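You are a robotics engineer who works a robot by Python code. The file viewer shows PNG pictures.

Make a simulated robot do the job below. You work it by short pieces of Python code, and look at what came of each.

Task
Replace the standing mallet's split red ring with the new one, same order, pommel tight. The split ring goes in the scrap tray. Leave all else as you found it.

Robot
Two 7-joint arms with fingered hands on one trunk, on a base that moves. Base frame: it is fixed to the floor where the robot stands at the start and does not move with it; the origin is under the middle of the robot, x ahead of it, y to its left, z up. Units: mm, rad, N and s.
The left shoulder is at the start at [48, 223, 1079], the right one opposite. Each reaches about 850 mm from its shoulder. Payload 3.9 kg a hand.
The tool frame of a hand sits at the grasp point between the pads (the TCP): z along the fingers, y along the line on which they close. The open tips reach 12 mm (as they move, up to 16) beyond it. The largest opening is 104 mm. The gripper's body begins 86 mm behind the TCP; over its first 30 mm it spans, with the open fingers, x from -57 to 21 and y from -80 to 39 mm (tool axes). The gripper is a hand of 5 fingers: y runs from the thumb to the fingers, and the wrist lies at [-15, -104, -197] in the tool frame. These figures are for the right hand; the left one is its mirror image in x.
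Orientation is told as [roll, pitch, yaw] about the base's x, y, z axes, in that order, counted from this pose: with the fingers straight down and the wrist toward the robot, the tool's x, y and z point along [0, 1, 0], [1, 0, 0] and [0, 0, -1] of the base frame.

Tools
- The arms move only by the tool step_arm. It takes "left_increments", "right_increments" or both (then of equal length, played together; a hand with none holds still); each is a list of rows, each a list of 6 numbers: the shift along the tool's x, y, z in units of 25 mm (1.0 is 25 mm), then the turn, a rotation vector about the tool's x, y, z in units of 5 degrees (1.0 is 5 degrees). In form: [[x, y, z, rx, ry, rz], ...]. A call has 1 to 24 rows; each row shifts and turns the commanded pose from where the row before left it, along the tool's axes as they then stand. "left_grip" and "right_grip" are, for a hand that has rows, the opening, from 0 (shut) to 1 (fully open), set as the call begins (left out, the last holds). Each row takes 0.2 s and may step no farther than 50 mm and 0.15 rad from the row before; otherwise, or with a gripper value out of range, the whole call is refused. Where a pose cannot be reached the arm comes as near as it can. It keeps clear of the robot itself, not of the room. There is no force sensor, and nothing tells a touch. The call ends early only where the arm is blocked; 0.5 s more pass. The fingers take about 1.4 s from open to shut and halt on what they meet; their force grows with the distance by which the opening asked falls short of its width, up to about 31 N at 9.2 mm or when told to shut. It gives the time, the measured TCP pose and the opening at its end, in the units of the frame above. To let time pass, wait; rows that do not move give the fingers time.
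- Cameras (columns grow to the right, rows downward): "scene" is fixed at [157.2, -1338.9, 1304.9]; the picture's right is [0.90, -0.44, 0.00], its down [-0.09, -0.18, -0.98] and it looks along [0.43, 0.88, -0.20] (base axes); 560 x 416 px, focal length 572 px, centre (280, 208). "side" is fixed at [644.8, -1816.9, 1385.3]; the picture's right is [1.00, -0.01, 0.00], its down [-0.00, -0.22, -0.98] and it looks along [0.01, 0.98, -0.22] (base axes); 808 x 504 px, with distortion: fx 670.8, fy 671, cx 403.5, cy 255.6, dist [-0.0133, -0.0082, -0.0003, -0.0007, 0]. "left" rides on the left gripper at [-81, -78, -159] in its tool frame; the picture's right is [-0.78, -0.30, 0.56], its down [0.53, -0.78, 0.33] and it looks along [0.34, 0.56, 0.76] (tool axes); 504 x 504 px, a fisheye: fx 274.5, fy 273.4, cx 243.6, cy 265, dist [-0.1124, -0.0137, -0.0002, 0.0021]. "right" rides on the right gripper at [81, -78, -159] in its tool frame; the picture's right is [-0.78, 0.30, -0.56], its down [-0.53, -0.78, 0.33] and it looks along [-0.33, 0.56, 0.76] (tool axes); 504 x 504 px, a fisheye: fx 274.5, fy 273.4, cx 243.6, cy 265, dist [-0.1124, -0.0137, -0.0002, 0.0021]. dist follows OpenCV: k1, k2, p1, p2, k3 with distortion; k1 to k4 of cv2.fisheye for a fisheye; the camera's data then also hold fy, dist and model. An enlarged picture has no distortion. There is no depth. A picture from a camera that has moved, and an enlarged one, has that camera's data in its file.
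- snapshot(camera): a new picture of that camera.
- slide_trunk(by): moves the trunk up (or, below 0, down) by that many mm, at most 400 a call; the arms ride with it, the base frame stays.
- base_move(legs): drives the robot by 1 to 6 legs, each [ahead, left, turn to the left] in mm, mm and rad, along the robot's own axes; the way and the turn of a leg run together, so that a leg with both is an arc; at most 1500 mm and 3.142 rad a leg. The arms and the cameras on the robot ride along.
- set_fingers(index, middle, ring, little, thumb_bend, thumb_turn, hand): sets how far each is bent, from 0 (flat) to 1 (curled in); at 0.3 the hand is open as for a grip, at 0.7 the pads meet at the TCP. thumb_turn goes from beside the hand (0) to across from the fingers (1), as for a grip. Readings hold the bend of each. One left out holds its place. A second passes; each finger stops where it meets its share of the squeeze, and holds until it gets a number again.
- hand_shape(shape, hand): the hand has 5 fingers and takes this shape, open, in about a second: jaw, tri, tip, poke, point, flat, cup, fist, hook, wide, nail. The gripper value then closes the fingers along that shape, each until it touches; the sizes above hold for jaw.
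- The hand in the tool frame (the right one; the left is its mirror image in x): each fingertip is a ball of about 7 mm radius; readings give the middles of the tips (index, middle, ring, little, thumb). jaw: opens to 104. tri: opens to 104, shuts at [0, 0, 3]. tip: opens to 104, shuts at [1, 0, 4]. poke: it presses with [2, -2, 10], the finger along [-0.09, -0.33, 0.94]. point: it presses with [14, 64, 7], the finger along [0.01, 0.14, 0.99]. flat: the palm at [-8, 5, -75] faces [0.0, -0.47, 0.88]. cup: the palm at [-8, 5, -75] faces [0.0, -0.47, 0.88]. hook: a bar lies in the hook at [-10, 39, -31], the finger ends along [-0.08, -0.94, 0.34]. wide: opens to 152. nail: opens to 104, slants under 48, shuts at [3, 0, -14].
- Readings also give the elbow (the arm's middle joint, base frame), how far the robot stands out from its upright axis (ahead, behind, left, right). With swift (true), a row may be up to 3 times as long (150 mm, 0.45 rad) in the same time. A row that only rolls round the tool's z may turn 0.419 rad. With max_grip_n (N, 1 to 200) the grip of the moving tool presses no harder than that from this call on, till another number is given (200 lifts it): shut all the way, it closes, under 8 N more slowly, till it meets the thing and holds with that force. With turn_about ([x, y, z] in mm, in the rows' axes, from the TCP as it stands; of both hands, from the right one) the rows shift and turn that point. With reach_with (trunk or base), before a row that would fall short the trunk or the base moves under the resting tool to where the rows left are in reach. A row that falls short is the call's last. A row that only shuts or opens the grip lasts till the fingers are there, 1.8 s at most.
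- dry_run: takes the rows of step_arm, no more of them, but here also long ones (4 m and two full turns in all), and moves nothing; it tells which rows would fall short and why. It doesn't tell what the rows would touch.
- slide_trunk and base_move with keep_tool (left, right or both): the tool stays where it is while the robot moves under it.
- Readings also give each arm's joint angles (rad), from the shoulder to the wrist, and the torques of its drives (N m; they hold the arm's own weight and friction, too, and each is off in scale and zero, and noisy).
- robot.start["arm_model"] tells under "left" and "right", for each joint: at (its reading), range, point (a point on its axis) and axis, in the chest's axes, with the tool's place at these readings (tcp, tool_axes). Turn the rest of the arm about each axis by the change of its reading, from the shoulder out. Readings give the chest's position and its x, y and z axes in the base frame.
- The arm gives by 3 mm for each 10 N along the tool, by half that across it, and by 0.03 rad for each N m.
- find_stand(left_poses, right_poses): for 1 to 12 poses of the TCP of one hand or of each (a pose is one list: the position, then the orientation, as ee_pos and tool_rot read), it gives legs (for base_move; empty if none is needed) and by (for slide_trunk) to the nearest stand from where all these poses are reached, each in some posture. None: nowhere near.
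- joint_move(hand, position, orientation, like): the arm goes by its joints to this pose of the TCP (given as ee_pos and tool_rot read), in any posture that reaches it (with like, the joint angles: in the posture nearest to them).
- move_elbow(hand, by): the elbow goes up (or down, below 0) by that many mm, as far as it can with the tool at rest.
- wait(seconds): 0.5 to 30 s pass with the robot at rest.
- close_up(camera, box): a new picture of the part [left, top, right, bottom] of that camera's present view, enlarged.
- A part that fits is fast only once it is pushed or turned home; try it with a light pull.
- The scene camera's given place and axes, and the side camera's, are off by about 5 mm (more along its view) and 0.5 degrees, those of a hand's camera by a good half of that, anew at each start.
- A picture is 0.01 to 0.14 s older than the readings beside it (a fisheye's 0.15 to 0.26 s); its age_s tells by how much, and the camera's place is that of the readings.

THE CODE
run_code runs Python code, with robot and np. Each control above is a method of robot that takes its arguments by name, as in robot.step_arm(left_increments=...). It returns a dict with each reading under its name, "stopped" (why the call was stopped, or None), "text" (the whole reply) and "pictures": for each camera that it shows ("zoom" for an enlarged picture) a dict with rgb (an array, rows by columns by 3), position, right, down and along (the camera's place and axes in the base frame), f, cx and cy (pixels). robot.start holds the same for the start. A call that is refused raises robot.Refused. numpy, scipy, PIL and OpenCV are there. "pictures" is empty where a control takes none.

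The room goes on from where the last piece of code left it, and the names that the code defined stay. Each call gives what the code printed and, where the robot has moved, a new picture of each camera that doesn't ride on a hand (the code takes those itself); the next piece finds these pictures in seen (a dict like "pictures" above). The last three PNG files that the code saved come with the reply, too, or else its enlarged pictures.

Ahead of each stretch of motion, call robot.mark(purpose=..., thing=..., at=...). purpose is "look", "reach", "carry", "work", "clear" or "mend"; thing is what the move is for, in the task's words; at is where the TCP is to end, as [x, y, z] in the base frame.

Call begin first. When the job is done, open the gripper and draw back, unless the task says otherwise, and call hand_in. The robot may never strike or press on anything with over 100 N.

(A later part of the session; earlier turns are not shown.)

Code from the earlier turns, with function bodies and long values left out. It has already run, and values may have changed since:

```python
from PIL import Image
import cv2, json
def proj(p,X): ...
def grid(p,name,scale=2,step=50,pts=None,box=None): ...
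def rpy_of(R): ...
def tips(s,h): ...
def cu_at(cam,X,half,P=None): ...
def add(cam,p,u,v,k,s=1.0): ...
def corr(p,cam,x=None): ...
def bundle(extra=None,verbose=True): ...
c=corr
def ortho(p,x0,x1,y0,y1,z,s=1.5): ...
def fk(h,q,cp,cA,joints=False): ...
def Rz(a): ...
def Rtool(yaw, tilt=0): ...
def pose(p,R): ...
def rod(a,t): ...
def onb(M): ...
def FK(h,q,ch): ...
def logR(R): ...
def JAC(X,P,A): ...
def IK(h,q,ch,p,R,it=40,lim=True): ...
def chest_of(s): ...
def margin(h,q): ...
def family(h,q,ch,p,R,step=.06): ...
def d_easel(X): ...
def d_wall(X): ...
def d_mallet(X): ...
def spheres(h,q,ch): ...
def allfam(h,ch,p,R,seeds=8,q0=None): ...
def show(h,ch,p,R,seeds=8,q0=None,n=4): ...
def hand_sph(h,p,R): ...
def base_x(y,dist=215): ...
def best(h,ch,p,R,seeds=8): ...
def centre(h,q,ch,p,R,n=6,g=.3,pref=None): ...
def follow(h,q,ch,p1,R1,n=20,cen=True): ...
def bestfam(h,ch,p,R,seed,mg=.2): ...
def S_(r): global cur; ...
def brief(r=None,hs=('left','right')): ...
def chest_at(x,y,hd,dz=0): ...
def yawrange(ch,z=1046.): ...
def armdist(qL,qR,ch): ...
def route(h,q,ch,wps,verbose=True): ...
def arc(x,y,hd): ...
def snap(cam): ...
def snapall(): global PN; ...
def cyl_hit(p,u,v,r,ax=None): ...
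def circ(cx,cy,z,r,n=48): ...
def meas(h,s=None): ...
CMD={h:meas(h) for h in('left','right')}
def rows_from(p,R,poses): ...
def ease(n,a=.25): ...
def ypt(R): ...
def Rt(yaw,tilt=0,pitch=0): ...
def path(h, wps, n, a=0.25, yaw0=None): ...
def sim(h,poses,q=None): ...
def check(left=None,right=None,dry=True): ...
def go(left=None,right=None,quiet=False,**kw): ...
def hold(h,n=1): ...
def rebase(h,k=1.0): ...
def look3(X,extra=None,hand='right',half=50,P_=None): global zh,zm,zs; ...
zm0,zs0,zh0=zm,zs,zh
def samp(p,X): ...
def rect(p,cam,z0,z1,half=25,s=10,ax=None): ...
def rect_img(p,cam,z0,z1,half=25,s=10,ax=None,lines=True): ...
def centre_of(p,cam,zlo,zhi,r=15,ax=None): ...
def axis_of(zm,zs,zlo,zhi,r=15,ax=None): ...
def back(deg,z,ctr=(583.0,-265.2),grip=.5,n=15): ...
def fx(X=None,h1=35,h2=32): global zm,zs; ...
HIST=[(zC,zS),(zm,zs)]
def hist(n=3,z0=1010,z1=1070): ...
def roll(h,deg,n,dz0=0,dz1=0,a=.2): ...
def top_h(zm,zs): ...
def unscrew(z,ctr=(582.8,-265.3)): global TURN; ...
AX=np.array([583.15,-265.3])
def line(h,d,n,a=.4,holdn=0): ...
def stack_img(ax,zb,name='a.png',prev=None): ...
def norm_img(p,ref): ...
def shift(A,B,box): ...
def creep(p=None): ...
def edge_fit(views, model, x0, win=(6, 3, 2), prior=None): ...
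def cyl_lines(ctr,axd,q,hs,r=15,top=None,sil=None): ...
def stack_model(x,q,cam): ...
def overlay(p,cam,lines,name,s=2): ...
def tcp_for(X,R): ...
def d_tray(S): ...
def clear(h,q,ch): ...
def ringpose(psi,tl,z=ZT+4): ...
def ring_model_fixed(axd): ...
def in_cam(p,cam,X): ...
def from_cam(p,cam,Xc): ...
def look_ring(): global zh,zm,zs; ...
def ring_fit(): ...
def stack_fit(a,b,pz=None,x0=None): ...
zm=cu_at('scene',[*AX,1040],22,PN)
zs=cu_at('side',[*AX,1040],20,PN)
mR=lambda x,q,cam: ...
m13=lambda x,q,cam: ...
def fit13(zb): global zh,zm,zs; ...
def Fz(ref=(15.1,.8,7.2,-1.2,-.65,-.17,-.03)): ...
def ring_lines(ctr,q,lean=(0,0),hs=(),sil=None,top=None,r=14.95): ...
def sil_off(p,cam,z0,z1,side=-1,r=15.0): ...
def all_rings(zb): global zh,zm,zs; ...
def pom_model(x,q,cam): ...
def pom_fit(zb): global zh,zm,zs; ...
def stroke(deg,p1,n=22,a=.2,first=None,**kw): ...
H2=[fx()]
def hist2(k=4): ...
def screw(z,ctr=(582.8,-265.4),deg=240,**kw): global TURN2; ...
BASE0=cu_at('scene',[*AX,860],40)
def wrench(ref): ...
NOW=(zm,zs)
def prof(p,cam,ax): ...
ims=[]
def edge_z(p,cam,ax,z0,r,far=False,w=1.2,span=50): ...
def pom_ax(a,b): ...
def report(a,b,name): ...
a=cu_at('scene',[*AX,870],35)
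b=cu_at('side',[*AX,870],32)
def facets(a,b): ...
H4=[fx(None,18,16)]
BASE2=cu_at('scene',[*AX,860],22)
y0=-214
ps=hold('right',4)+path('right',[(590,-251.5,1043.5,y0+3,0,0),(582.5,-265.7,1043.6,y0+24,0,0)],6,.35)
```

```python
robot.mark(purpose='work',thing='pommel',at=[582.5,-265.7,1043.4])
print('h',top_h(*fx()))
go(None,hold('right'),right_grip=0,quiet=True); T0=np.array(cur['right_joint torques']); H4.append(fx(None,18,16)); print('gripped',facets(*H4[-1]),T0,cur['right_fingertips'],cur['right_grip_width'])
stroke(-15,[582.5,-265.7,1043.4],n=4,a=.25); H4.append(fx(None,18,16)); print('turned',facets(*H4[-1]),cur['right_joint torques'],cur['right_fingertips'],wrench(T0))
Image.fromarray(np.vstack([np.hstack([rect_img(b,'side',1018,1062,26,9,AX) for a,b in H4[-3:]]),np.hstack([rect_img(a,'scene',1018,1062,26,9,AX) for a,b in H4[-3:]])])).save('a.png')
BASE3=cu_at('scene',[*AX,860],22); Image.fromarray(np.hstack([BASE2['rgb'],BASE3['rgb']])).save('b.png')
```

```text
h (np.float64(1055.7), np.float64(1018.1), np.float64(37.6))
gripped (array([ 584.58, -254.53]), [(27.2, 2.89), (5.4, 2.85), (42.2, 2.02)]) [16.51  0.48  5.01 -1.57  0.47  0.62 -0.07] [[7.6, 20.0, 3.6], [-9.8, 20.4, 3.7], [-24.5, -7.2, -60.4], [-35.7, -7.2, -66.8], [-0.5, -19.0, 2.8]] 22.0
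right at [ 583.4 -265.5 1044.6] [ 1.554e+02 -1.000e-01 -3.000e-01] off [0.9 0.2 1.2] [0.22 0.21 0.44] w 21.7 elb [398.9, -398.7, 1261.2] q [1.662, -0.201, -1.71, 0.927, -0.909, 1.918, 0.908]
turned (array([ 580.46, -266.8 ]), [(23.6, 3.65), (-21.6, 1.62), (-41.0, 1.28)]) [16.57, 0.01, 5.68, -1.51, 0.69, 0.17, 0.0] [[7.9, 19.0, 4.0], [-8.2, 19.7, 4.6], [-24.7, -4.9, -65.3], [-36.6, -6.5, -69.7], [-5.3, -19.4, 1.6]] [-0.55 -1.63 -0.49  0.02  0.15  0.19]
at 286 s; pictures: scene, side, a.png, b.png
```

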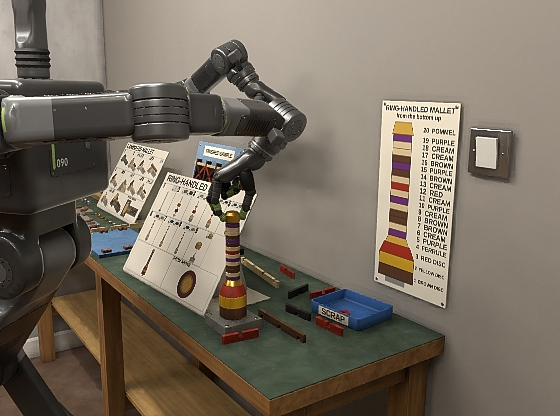

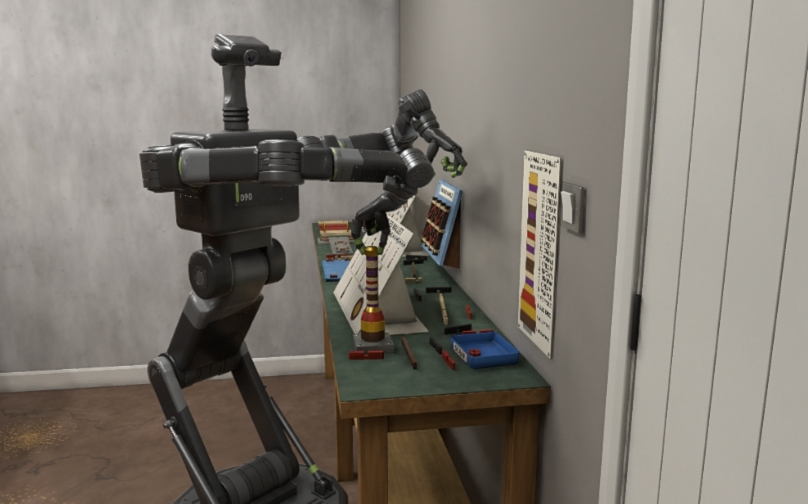

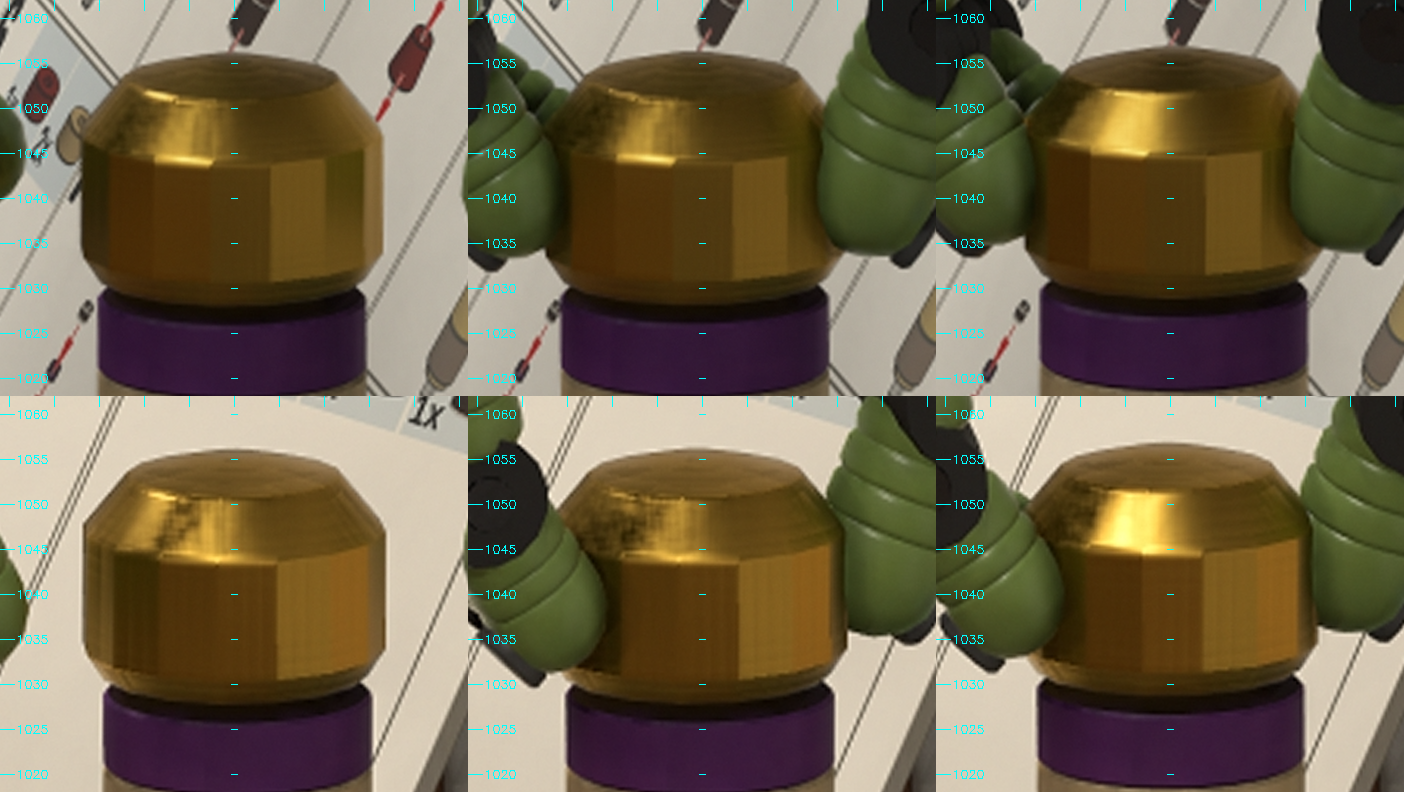

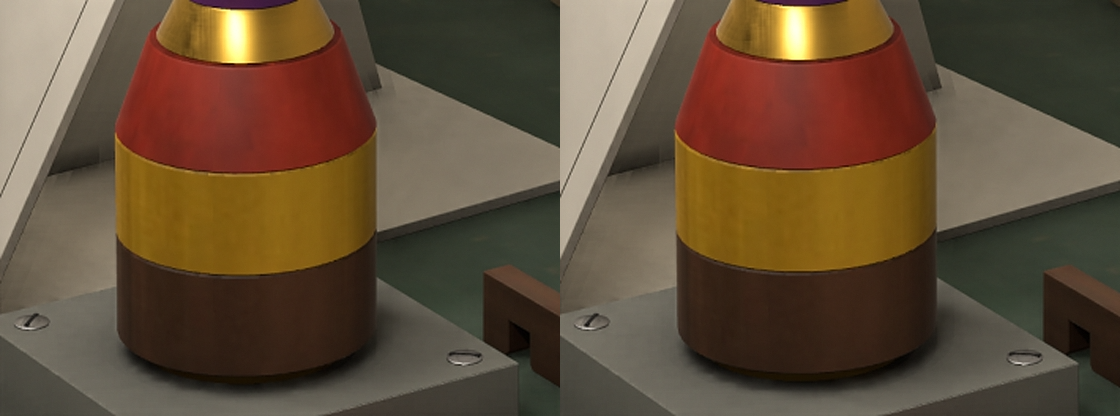

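```python
robot.mark(purpose='clear',thing='pommel',at=[582.5,-265.7,1043.4])
go(None,hold('right',4),right_grip=.55)
H4.append(fx(None,18,16)); print('free',facets(*H4[-1]))
fx(); print(top_h(zm,zs)); report(*HIST[0],'orig'); report(zm,zs,'now'); report(*H4[-1],'now, closer')
ims=[]
for a,b in [HIST[0],(zm,zs)]:
    ims.append(np.hstack([rect_img(b,'side',1012,1062,20,9,pom_ax(a,b)),rect_img(a,'scene',1012,1062,20,9,pom_ax(a,b))]))
Image.fromarray(np.hstack([ims[0][:,:360],ims[1][:,:360],ims[0][:,360:],ims[1][:,360:]])).save('a.png')
```

```text
right at [ 583.9 -265.3 1044.6] [155.1  -0.2   0.2] off [1.4 0.4 1.2] [ 0.08 -0.23  0.1 ] w 56.4 elb [394.4, -402.2, 1263.6] q [1.663, -0.195, -1.71, 0.935, -0.909, 1.909, 0.916]
free (array([ 583.3 , -265.33]), [(12.1, 3.25), (-33.9, 1.31), (35.2, 1.04)])
(np.float64(1085.0), np.float64(1018.1), np.float64(66.9))
orig rings [ 583.19 -265.06] pommel [ 583.11 -265.54]
[[1053.54 1053.82 1047.56 1031.16 1021.42 1005.38]
 [1053.62 1053.74 1047.42 1031.3  1021.6  1005.56]]
now rings [ 583.24 -266.29] pommel [ 583.29 -265.08]
[[1053.5  1053.58 1047.46 1031.1  1021.62 1005.56]
 [1053.46 1053.36 1047.44 1031.14 1021.64 1005.6 ]]
now, closer rings [ 583.34 -266.31] pommel [ 583.3  -265.33]
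[[1053.48 1053.52 1047.42 1031.14 1021.5  1005.46]
 [1053.4  1053.42 1047.38 1031.14 1021.52 1005.52]]
at 288 s; pictures: scene, side, a.png
```

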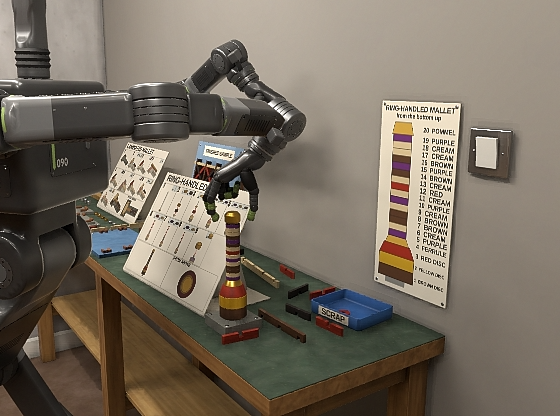

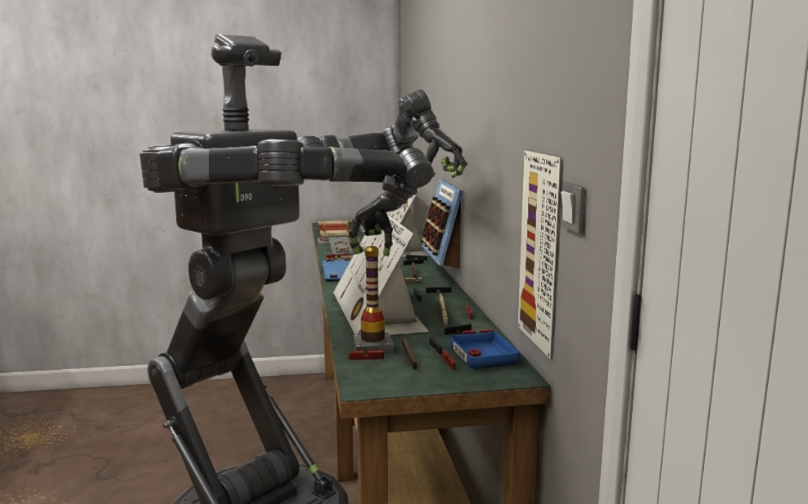

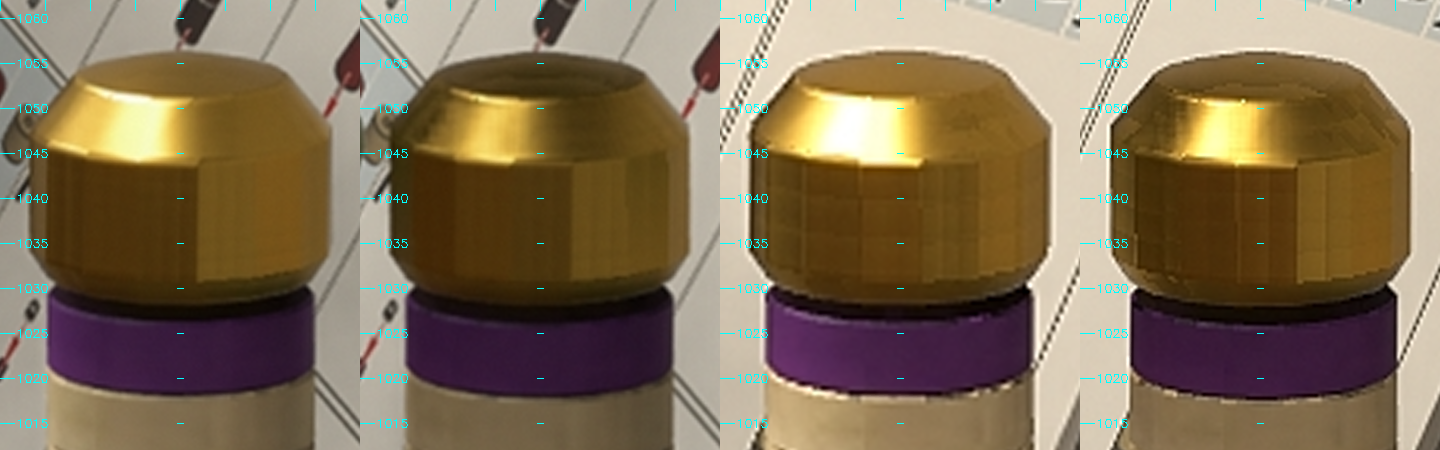

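```python
wp=[(582.5,-265.7,1080,-203,0,0),(578,-285,1125,-180,0,0),(555,-380,1160,-120,0,0),(530,-450,1165,-70,0,0)]
PR=path('right',wp,22,.2)
for q in PR: print(q[0].round(0),round(ypt(q[1])[0]),end='; ')
print(); Q=check(None,PR,False)
print(robot.dry_run(right_increments=np.array(rows_from(*CMD['right'],PR)).tolist())['text'][:600])
```

```text
[ 582. -266. 1052.] 155; [ 582. -266. 1075.] 157; [ 582. -267. 1094.] 160; [ 581. -272. 1109.] 167; [ 579. -281. 1121.] 176; [ 577. -289. 1128.] -177; [ 575. -298. 1135.] -169; [ 572. -309. 1141.] -162; [ 570. -322. 1146.] -154; [ 567. -334. 1150.] -147; [ 564. -348. 1154.] -140; [ 560. -360. 1157.] -132; [ 557. -373. 1159.] -125; [ 554. -384. 1160.] -117; [ 551. -395. 1162.] -110; [ 547. -405. 1163.] -103; [ 543. -416. 1164.] -95; [ 540. -426. 1164.] -88; [ 536. -436. 1165.] -81; [ 533. -443. 1165.] -75; [ 531. -448. 1165.] -71; [ 530. -450. 1165.] -70; 
right err 0.000 mg 0.00 [ 2.29  0.39 -2.02  1.87 -1.6   1.45 -1.25] elb [ 219. -492. 1437.] {'easelArm': 183, 'easelHand': 98, 'wallArm': 201, 'wallHand': 236, 'mallet': 111} step 23.1 mm 0.151 rad
arm distance 105
every row is in reach
right fingertips at the last pose, as now bent (base frame): [[552.0, -480.0, 1162.0], [535.0, -485.0, 1162.0], [505.0, -452.0, 1222.0], [493.0, -455.0, 1228.0], [518.0, -415.0, 1163.0]]
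at 288 s; pictures: scene, side
```

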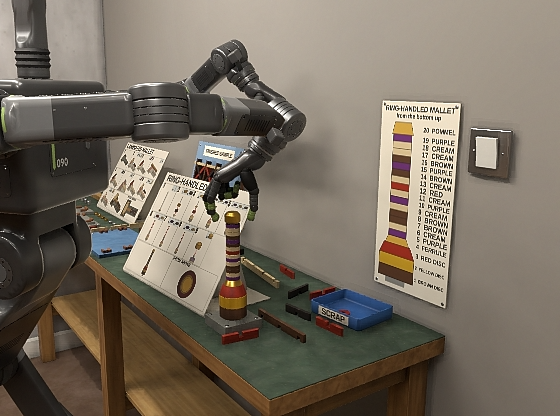

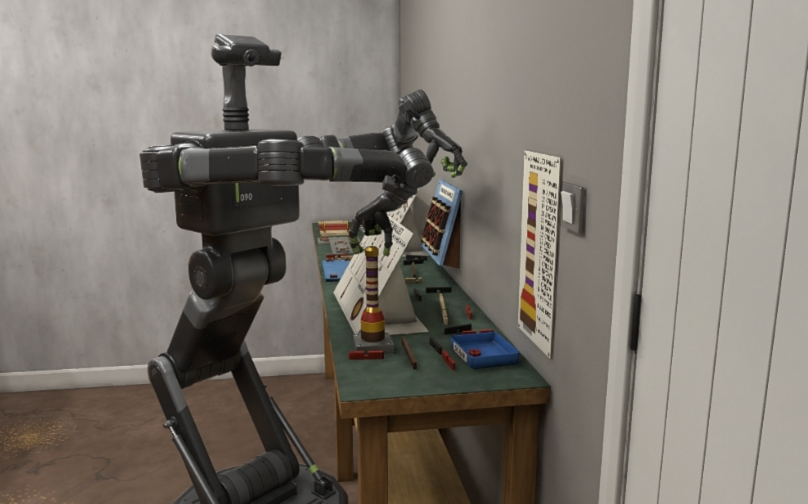

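```python
wp=[(582.5,-265.7,1078,-205,0,0),(578,-290,1112,-205,0,0),(555,-420,1125,-205,0,0)]
PR=path('right',wp,11,.3)
Q=check(None,PR,False)
t=robot.dry_run(right_increments=np.array(rows_from(*CMD['right'],PR)).tolist())['text']; print(t[:400])
if 'every row is in reach' in t:
    robot.mark(purpose='clear',thing='mallet',at=[555,-420,1125])
    go(None,PR,right_grip=1.0)
snapall()
a=cu_at('scene',[*AX,935],75,PN); b=cu_at('scene',[846,-326,815],50,PN); w_=robot.close_up(camera='scene',box=[350,90,500,320])['pictures']['zoom']
grid(a,'a.png',2,0,None); grid(b,'b.png',2,0,None); grid(w_,'c.png',2,0,None)
```

```text
right err 0.000 mg 0.00 [ 1.97 -0.01 -2.15  0.86 -0.6   2.01  0.49] elb [ 355. -437. 1354.] {'easelArm': 181, 'easelHand': 97, 'wallArm': 205, 'wallHand': 242, 'mallet': 108} step 27.0 mm 0.000 rad
arm distance 155
every row is in reach
right fingertips at the last pose, as now bent (base frame): [[519.0, -413.0, 1122.0], [528.0, -398.0, 1122.0], [573.0, -400.0, 1182.0], [579.0, -389.0, 1188.0], [590.0, -435.0, 1123.0]]
right at [ 556.7 -419.1 1125.8] [155.1  -0.2   0.2] off [1.7 0.9 0.8] [ 0.08 -0.23  0.1 ] w 97.1 elb [356.5, -436.8, 1352.9] q [1.981, -0.031, -2.171, 0.859, -0.578, 2.004, 0.482]
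at 295 s; pictures: scene, side, a.png, b.png, c.png
```

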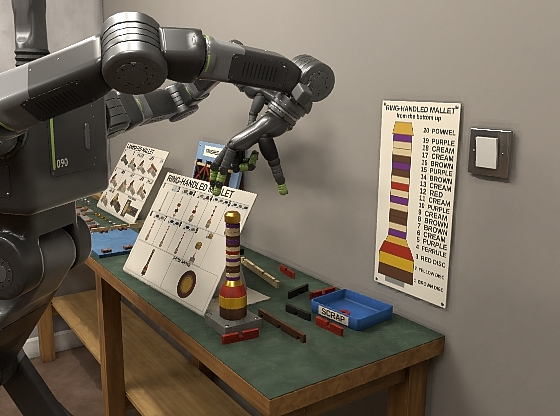

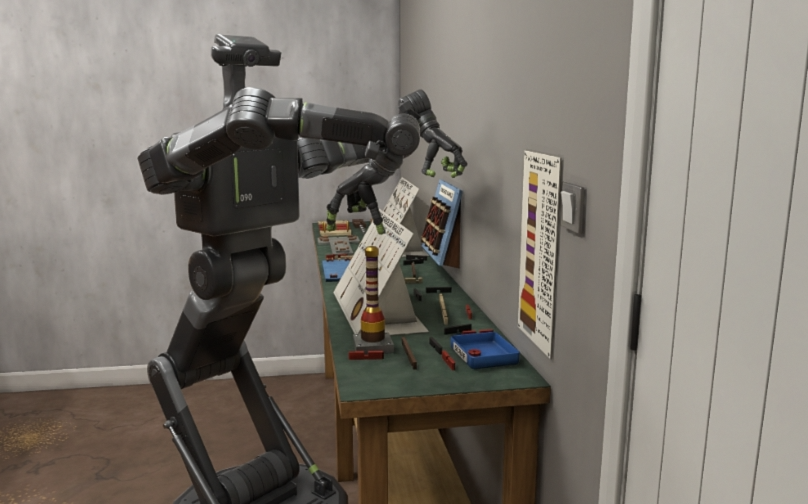

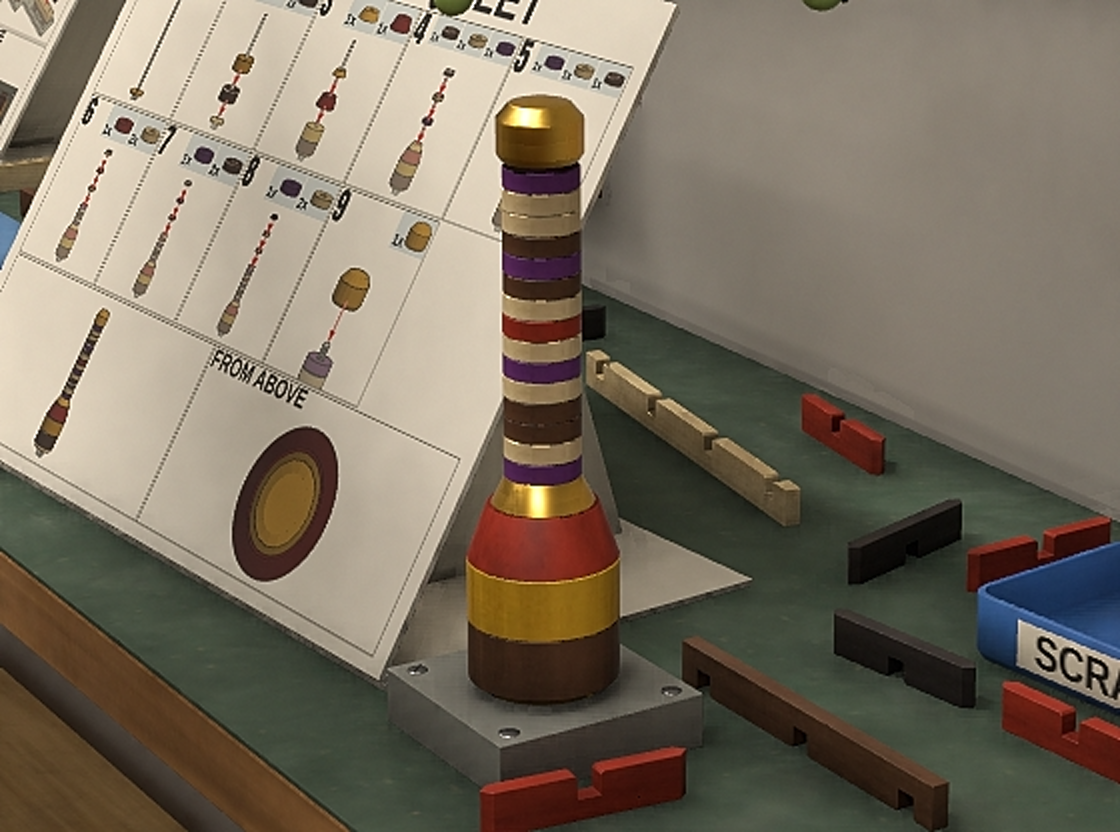

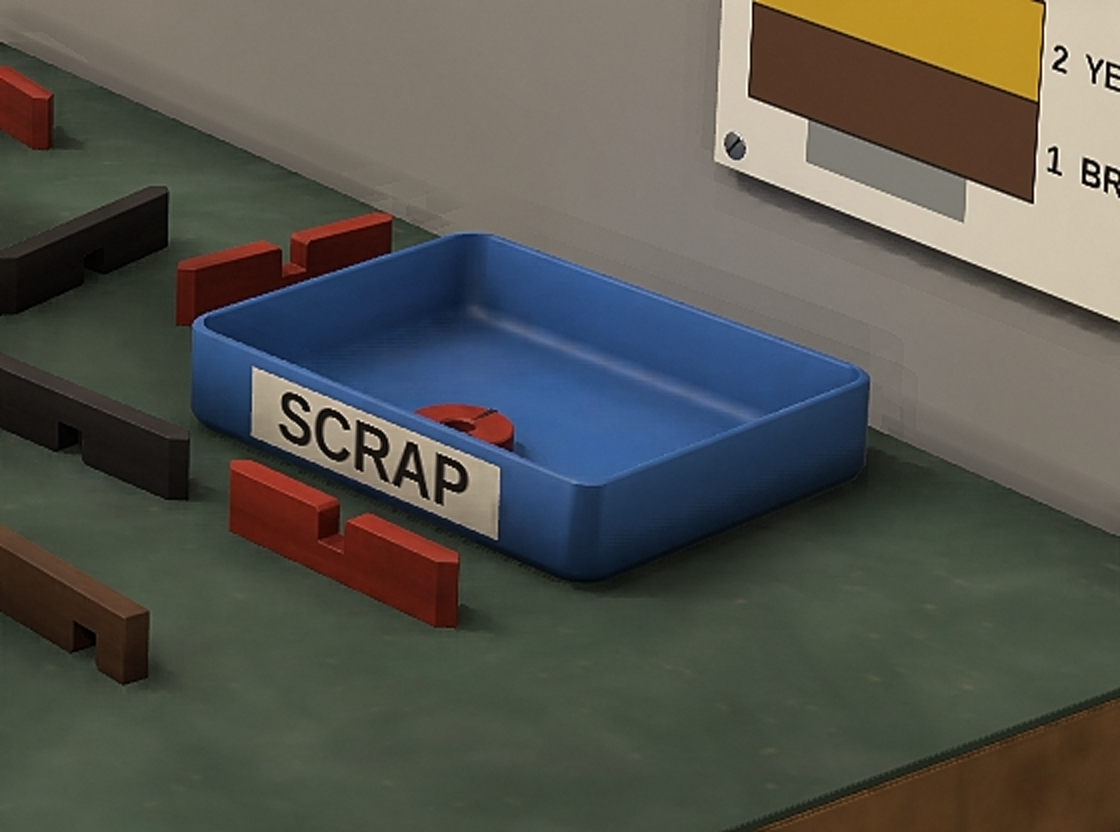

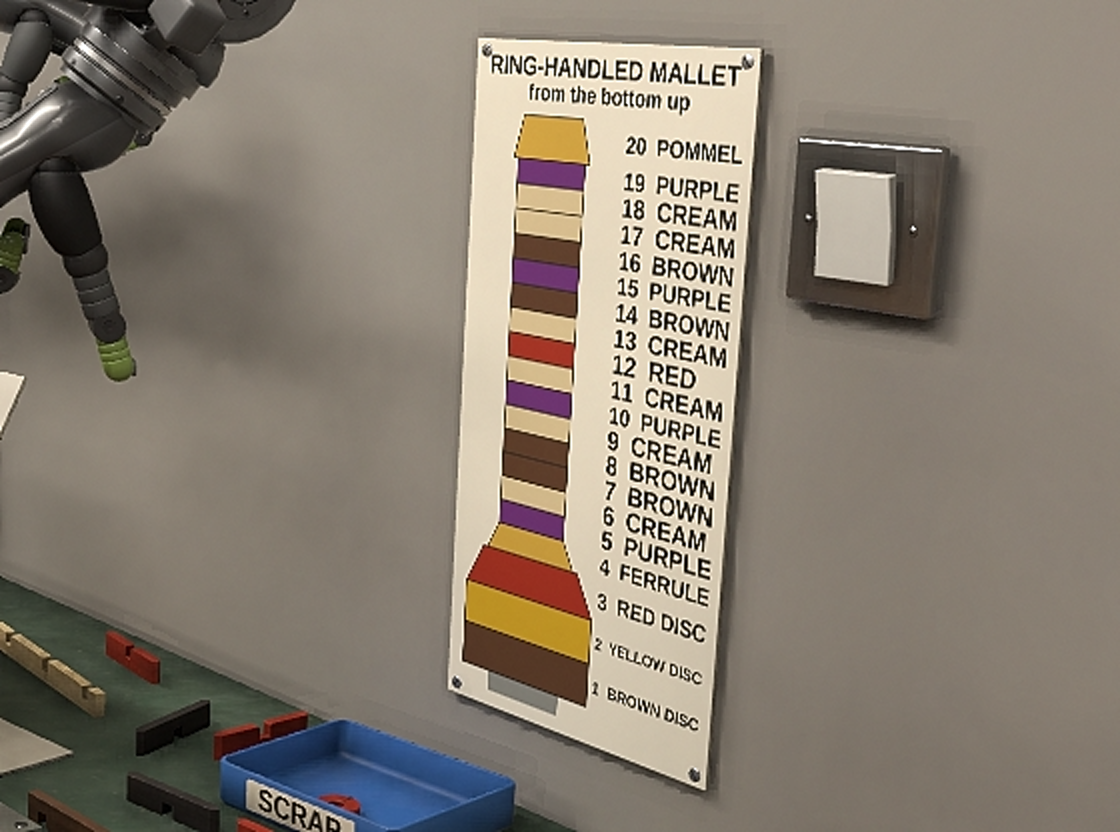

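```python
s0=robot.start['pictures']
def crop(im,b,k): return cv2.resize(im[b[1]:b[3],b[0]:b[2]],None,fx=k,fy=k,interpolation=cv2.INTER_CUBIC)
Image.fromarray(np.vstack([crop(s0['scene']['rgb'],(70,135,450,400),2.4),crop(PN['scene']['rgb'],(70,135,450,400),2.4)])).save('a.png')
Image.fromarray(np.hstack([crop(s0['side']['rgb'],(300,170,560,410),3),crop(PN['side']['rgb'],(300,170,560,410),3)])).save('b.png')
report(*fx(),'final')
```

```text
final rings [ 583.24 -266.29] pommel [ 583.29 -265.08]
[[1053.5  1053.66 1047.44 1031.1  1021.62 1005.58]
 [1053.46 1053.5  1047.5  1031.14 1021.64 1005.62]]
at 297 s; pictures: a.png, b.png
```

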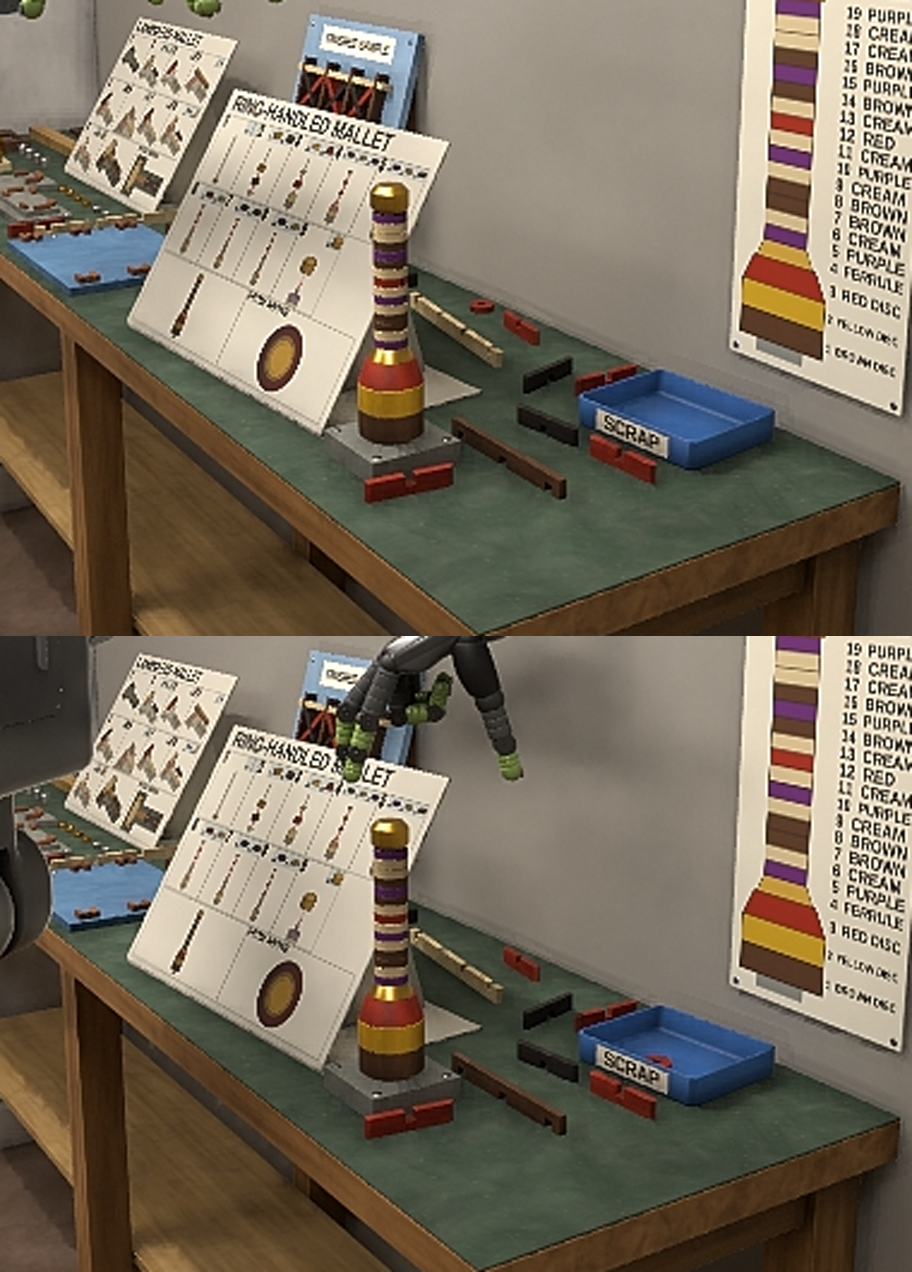

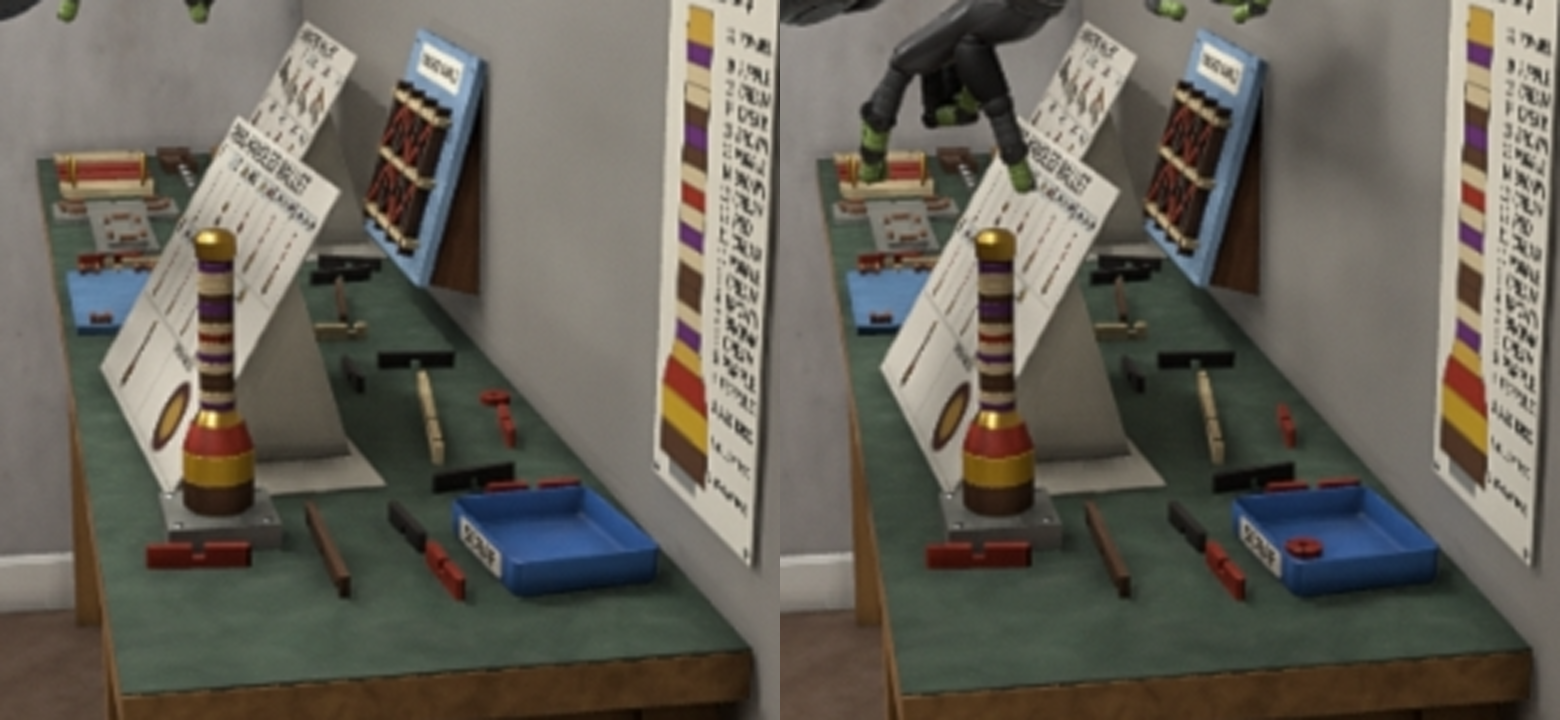

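Request:
hand_in()

```text
Handed in.
```

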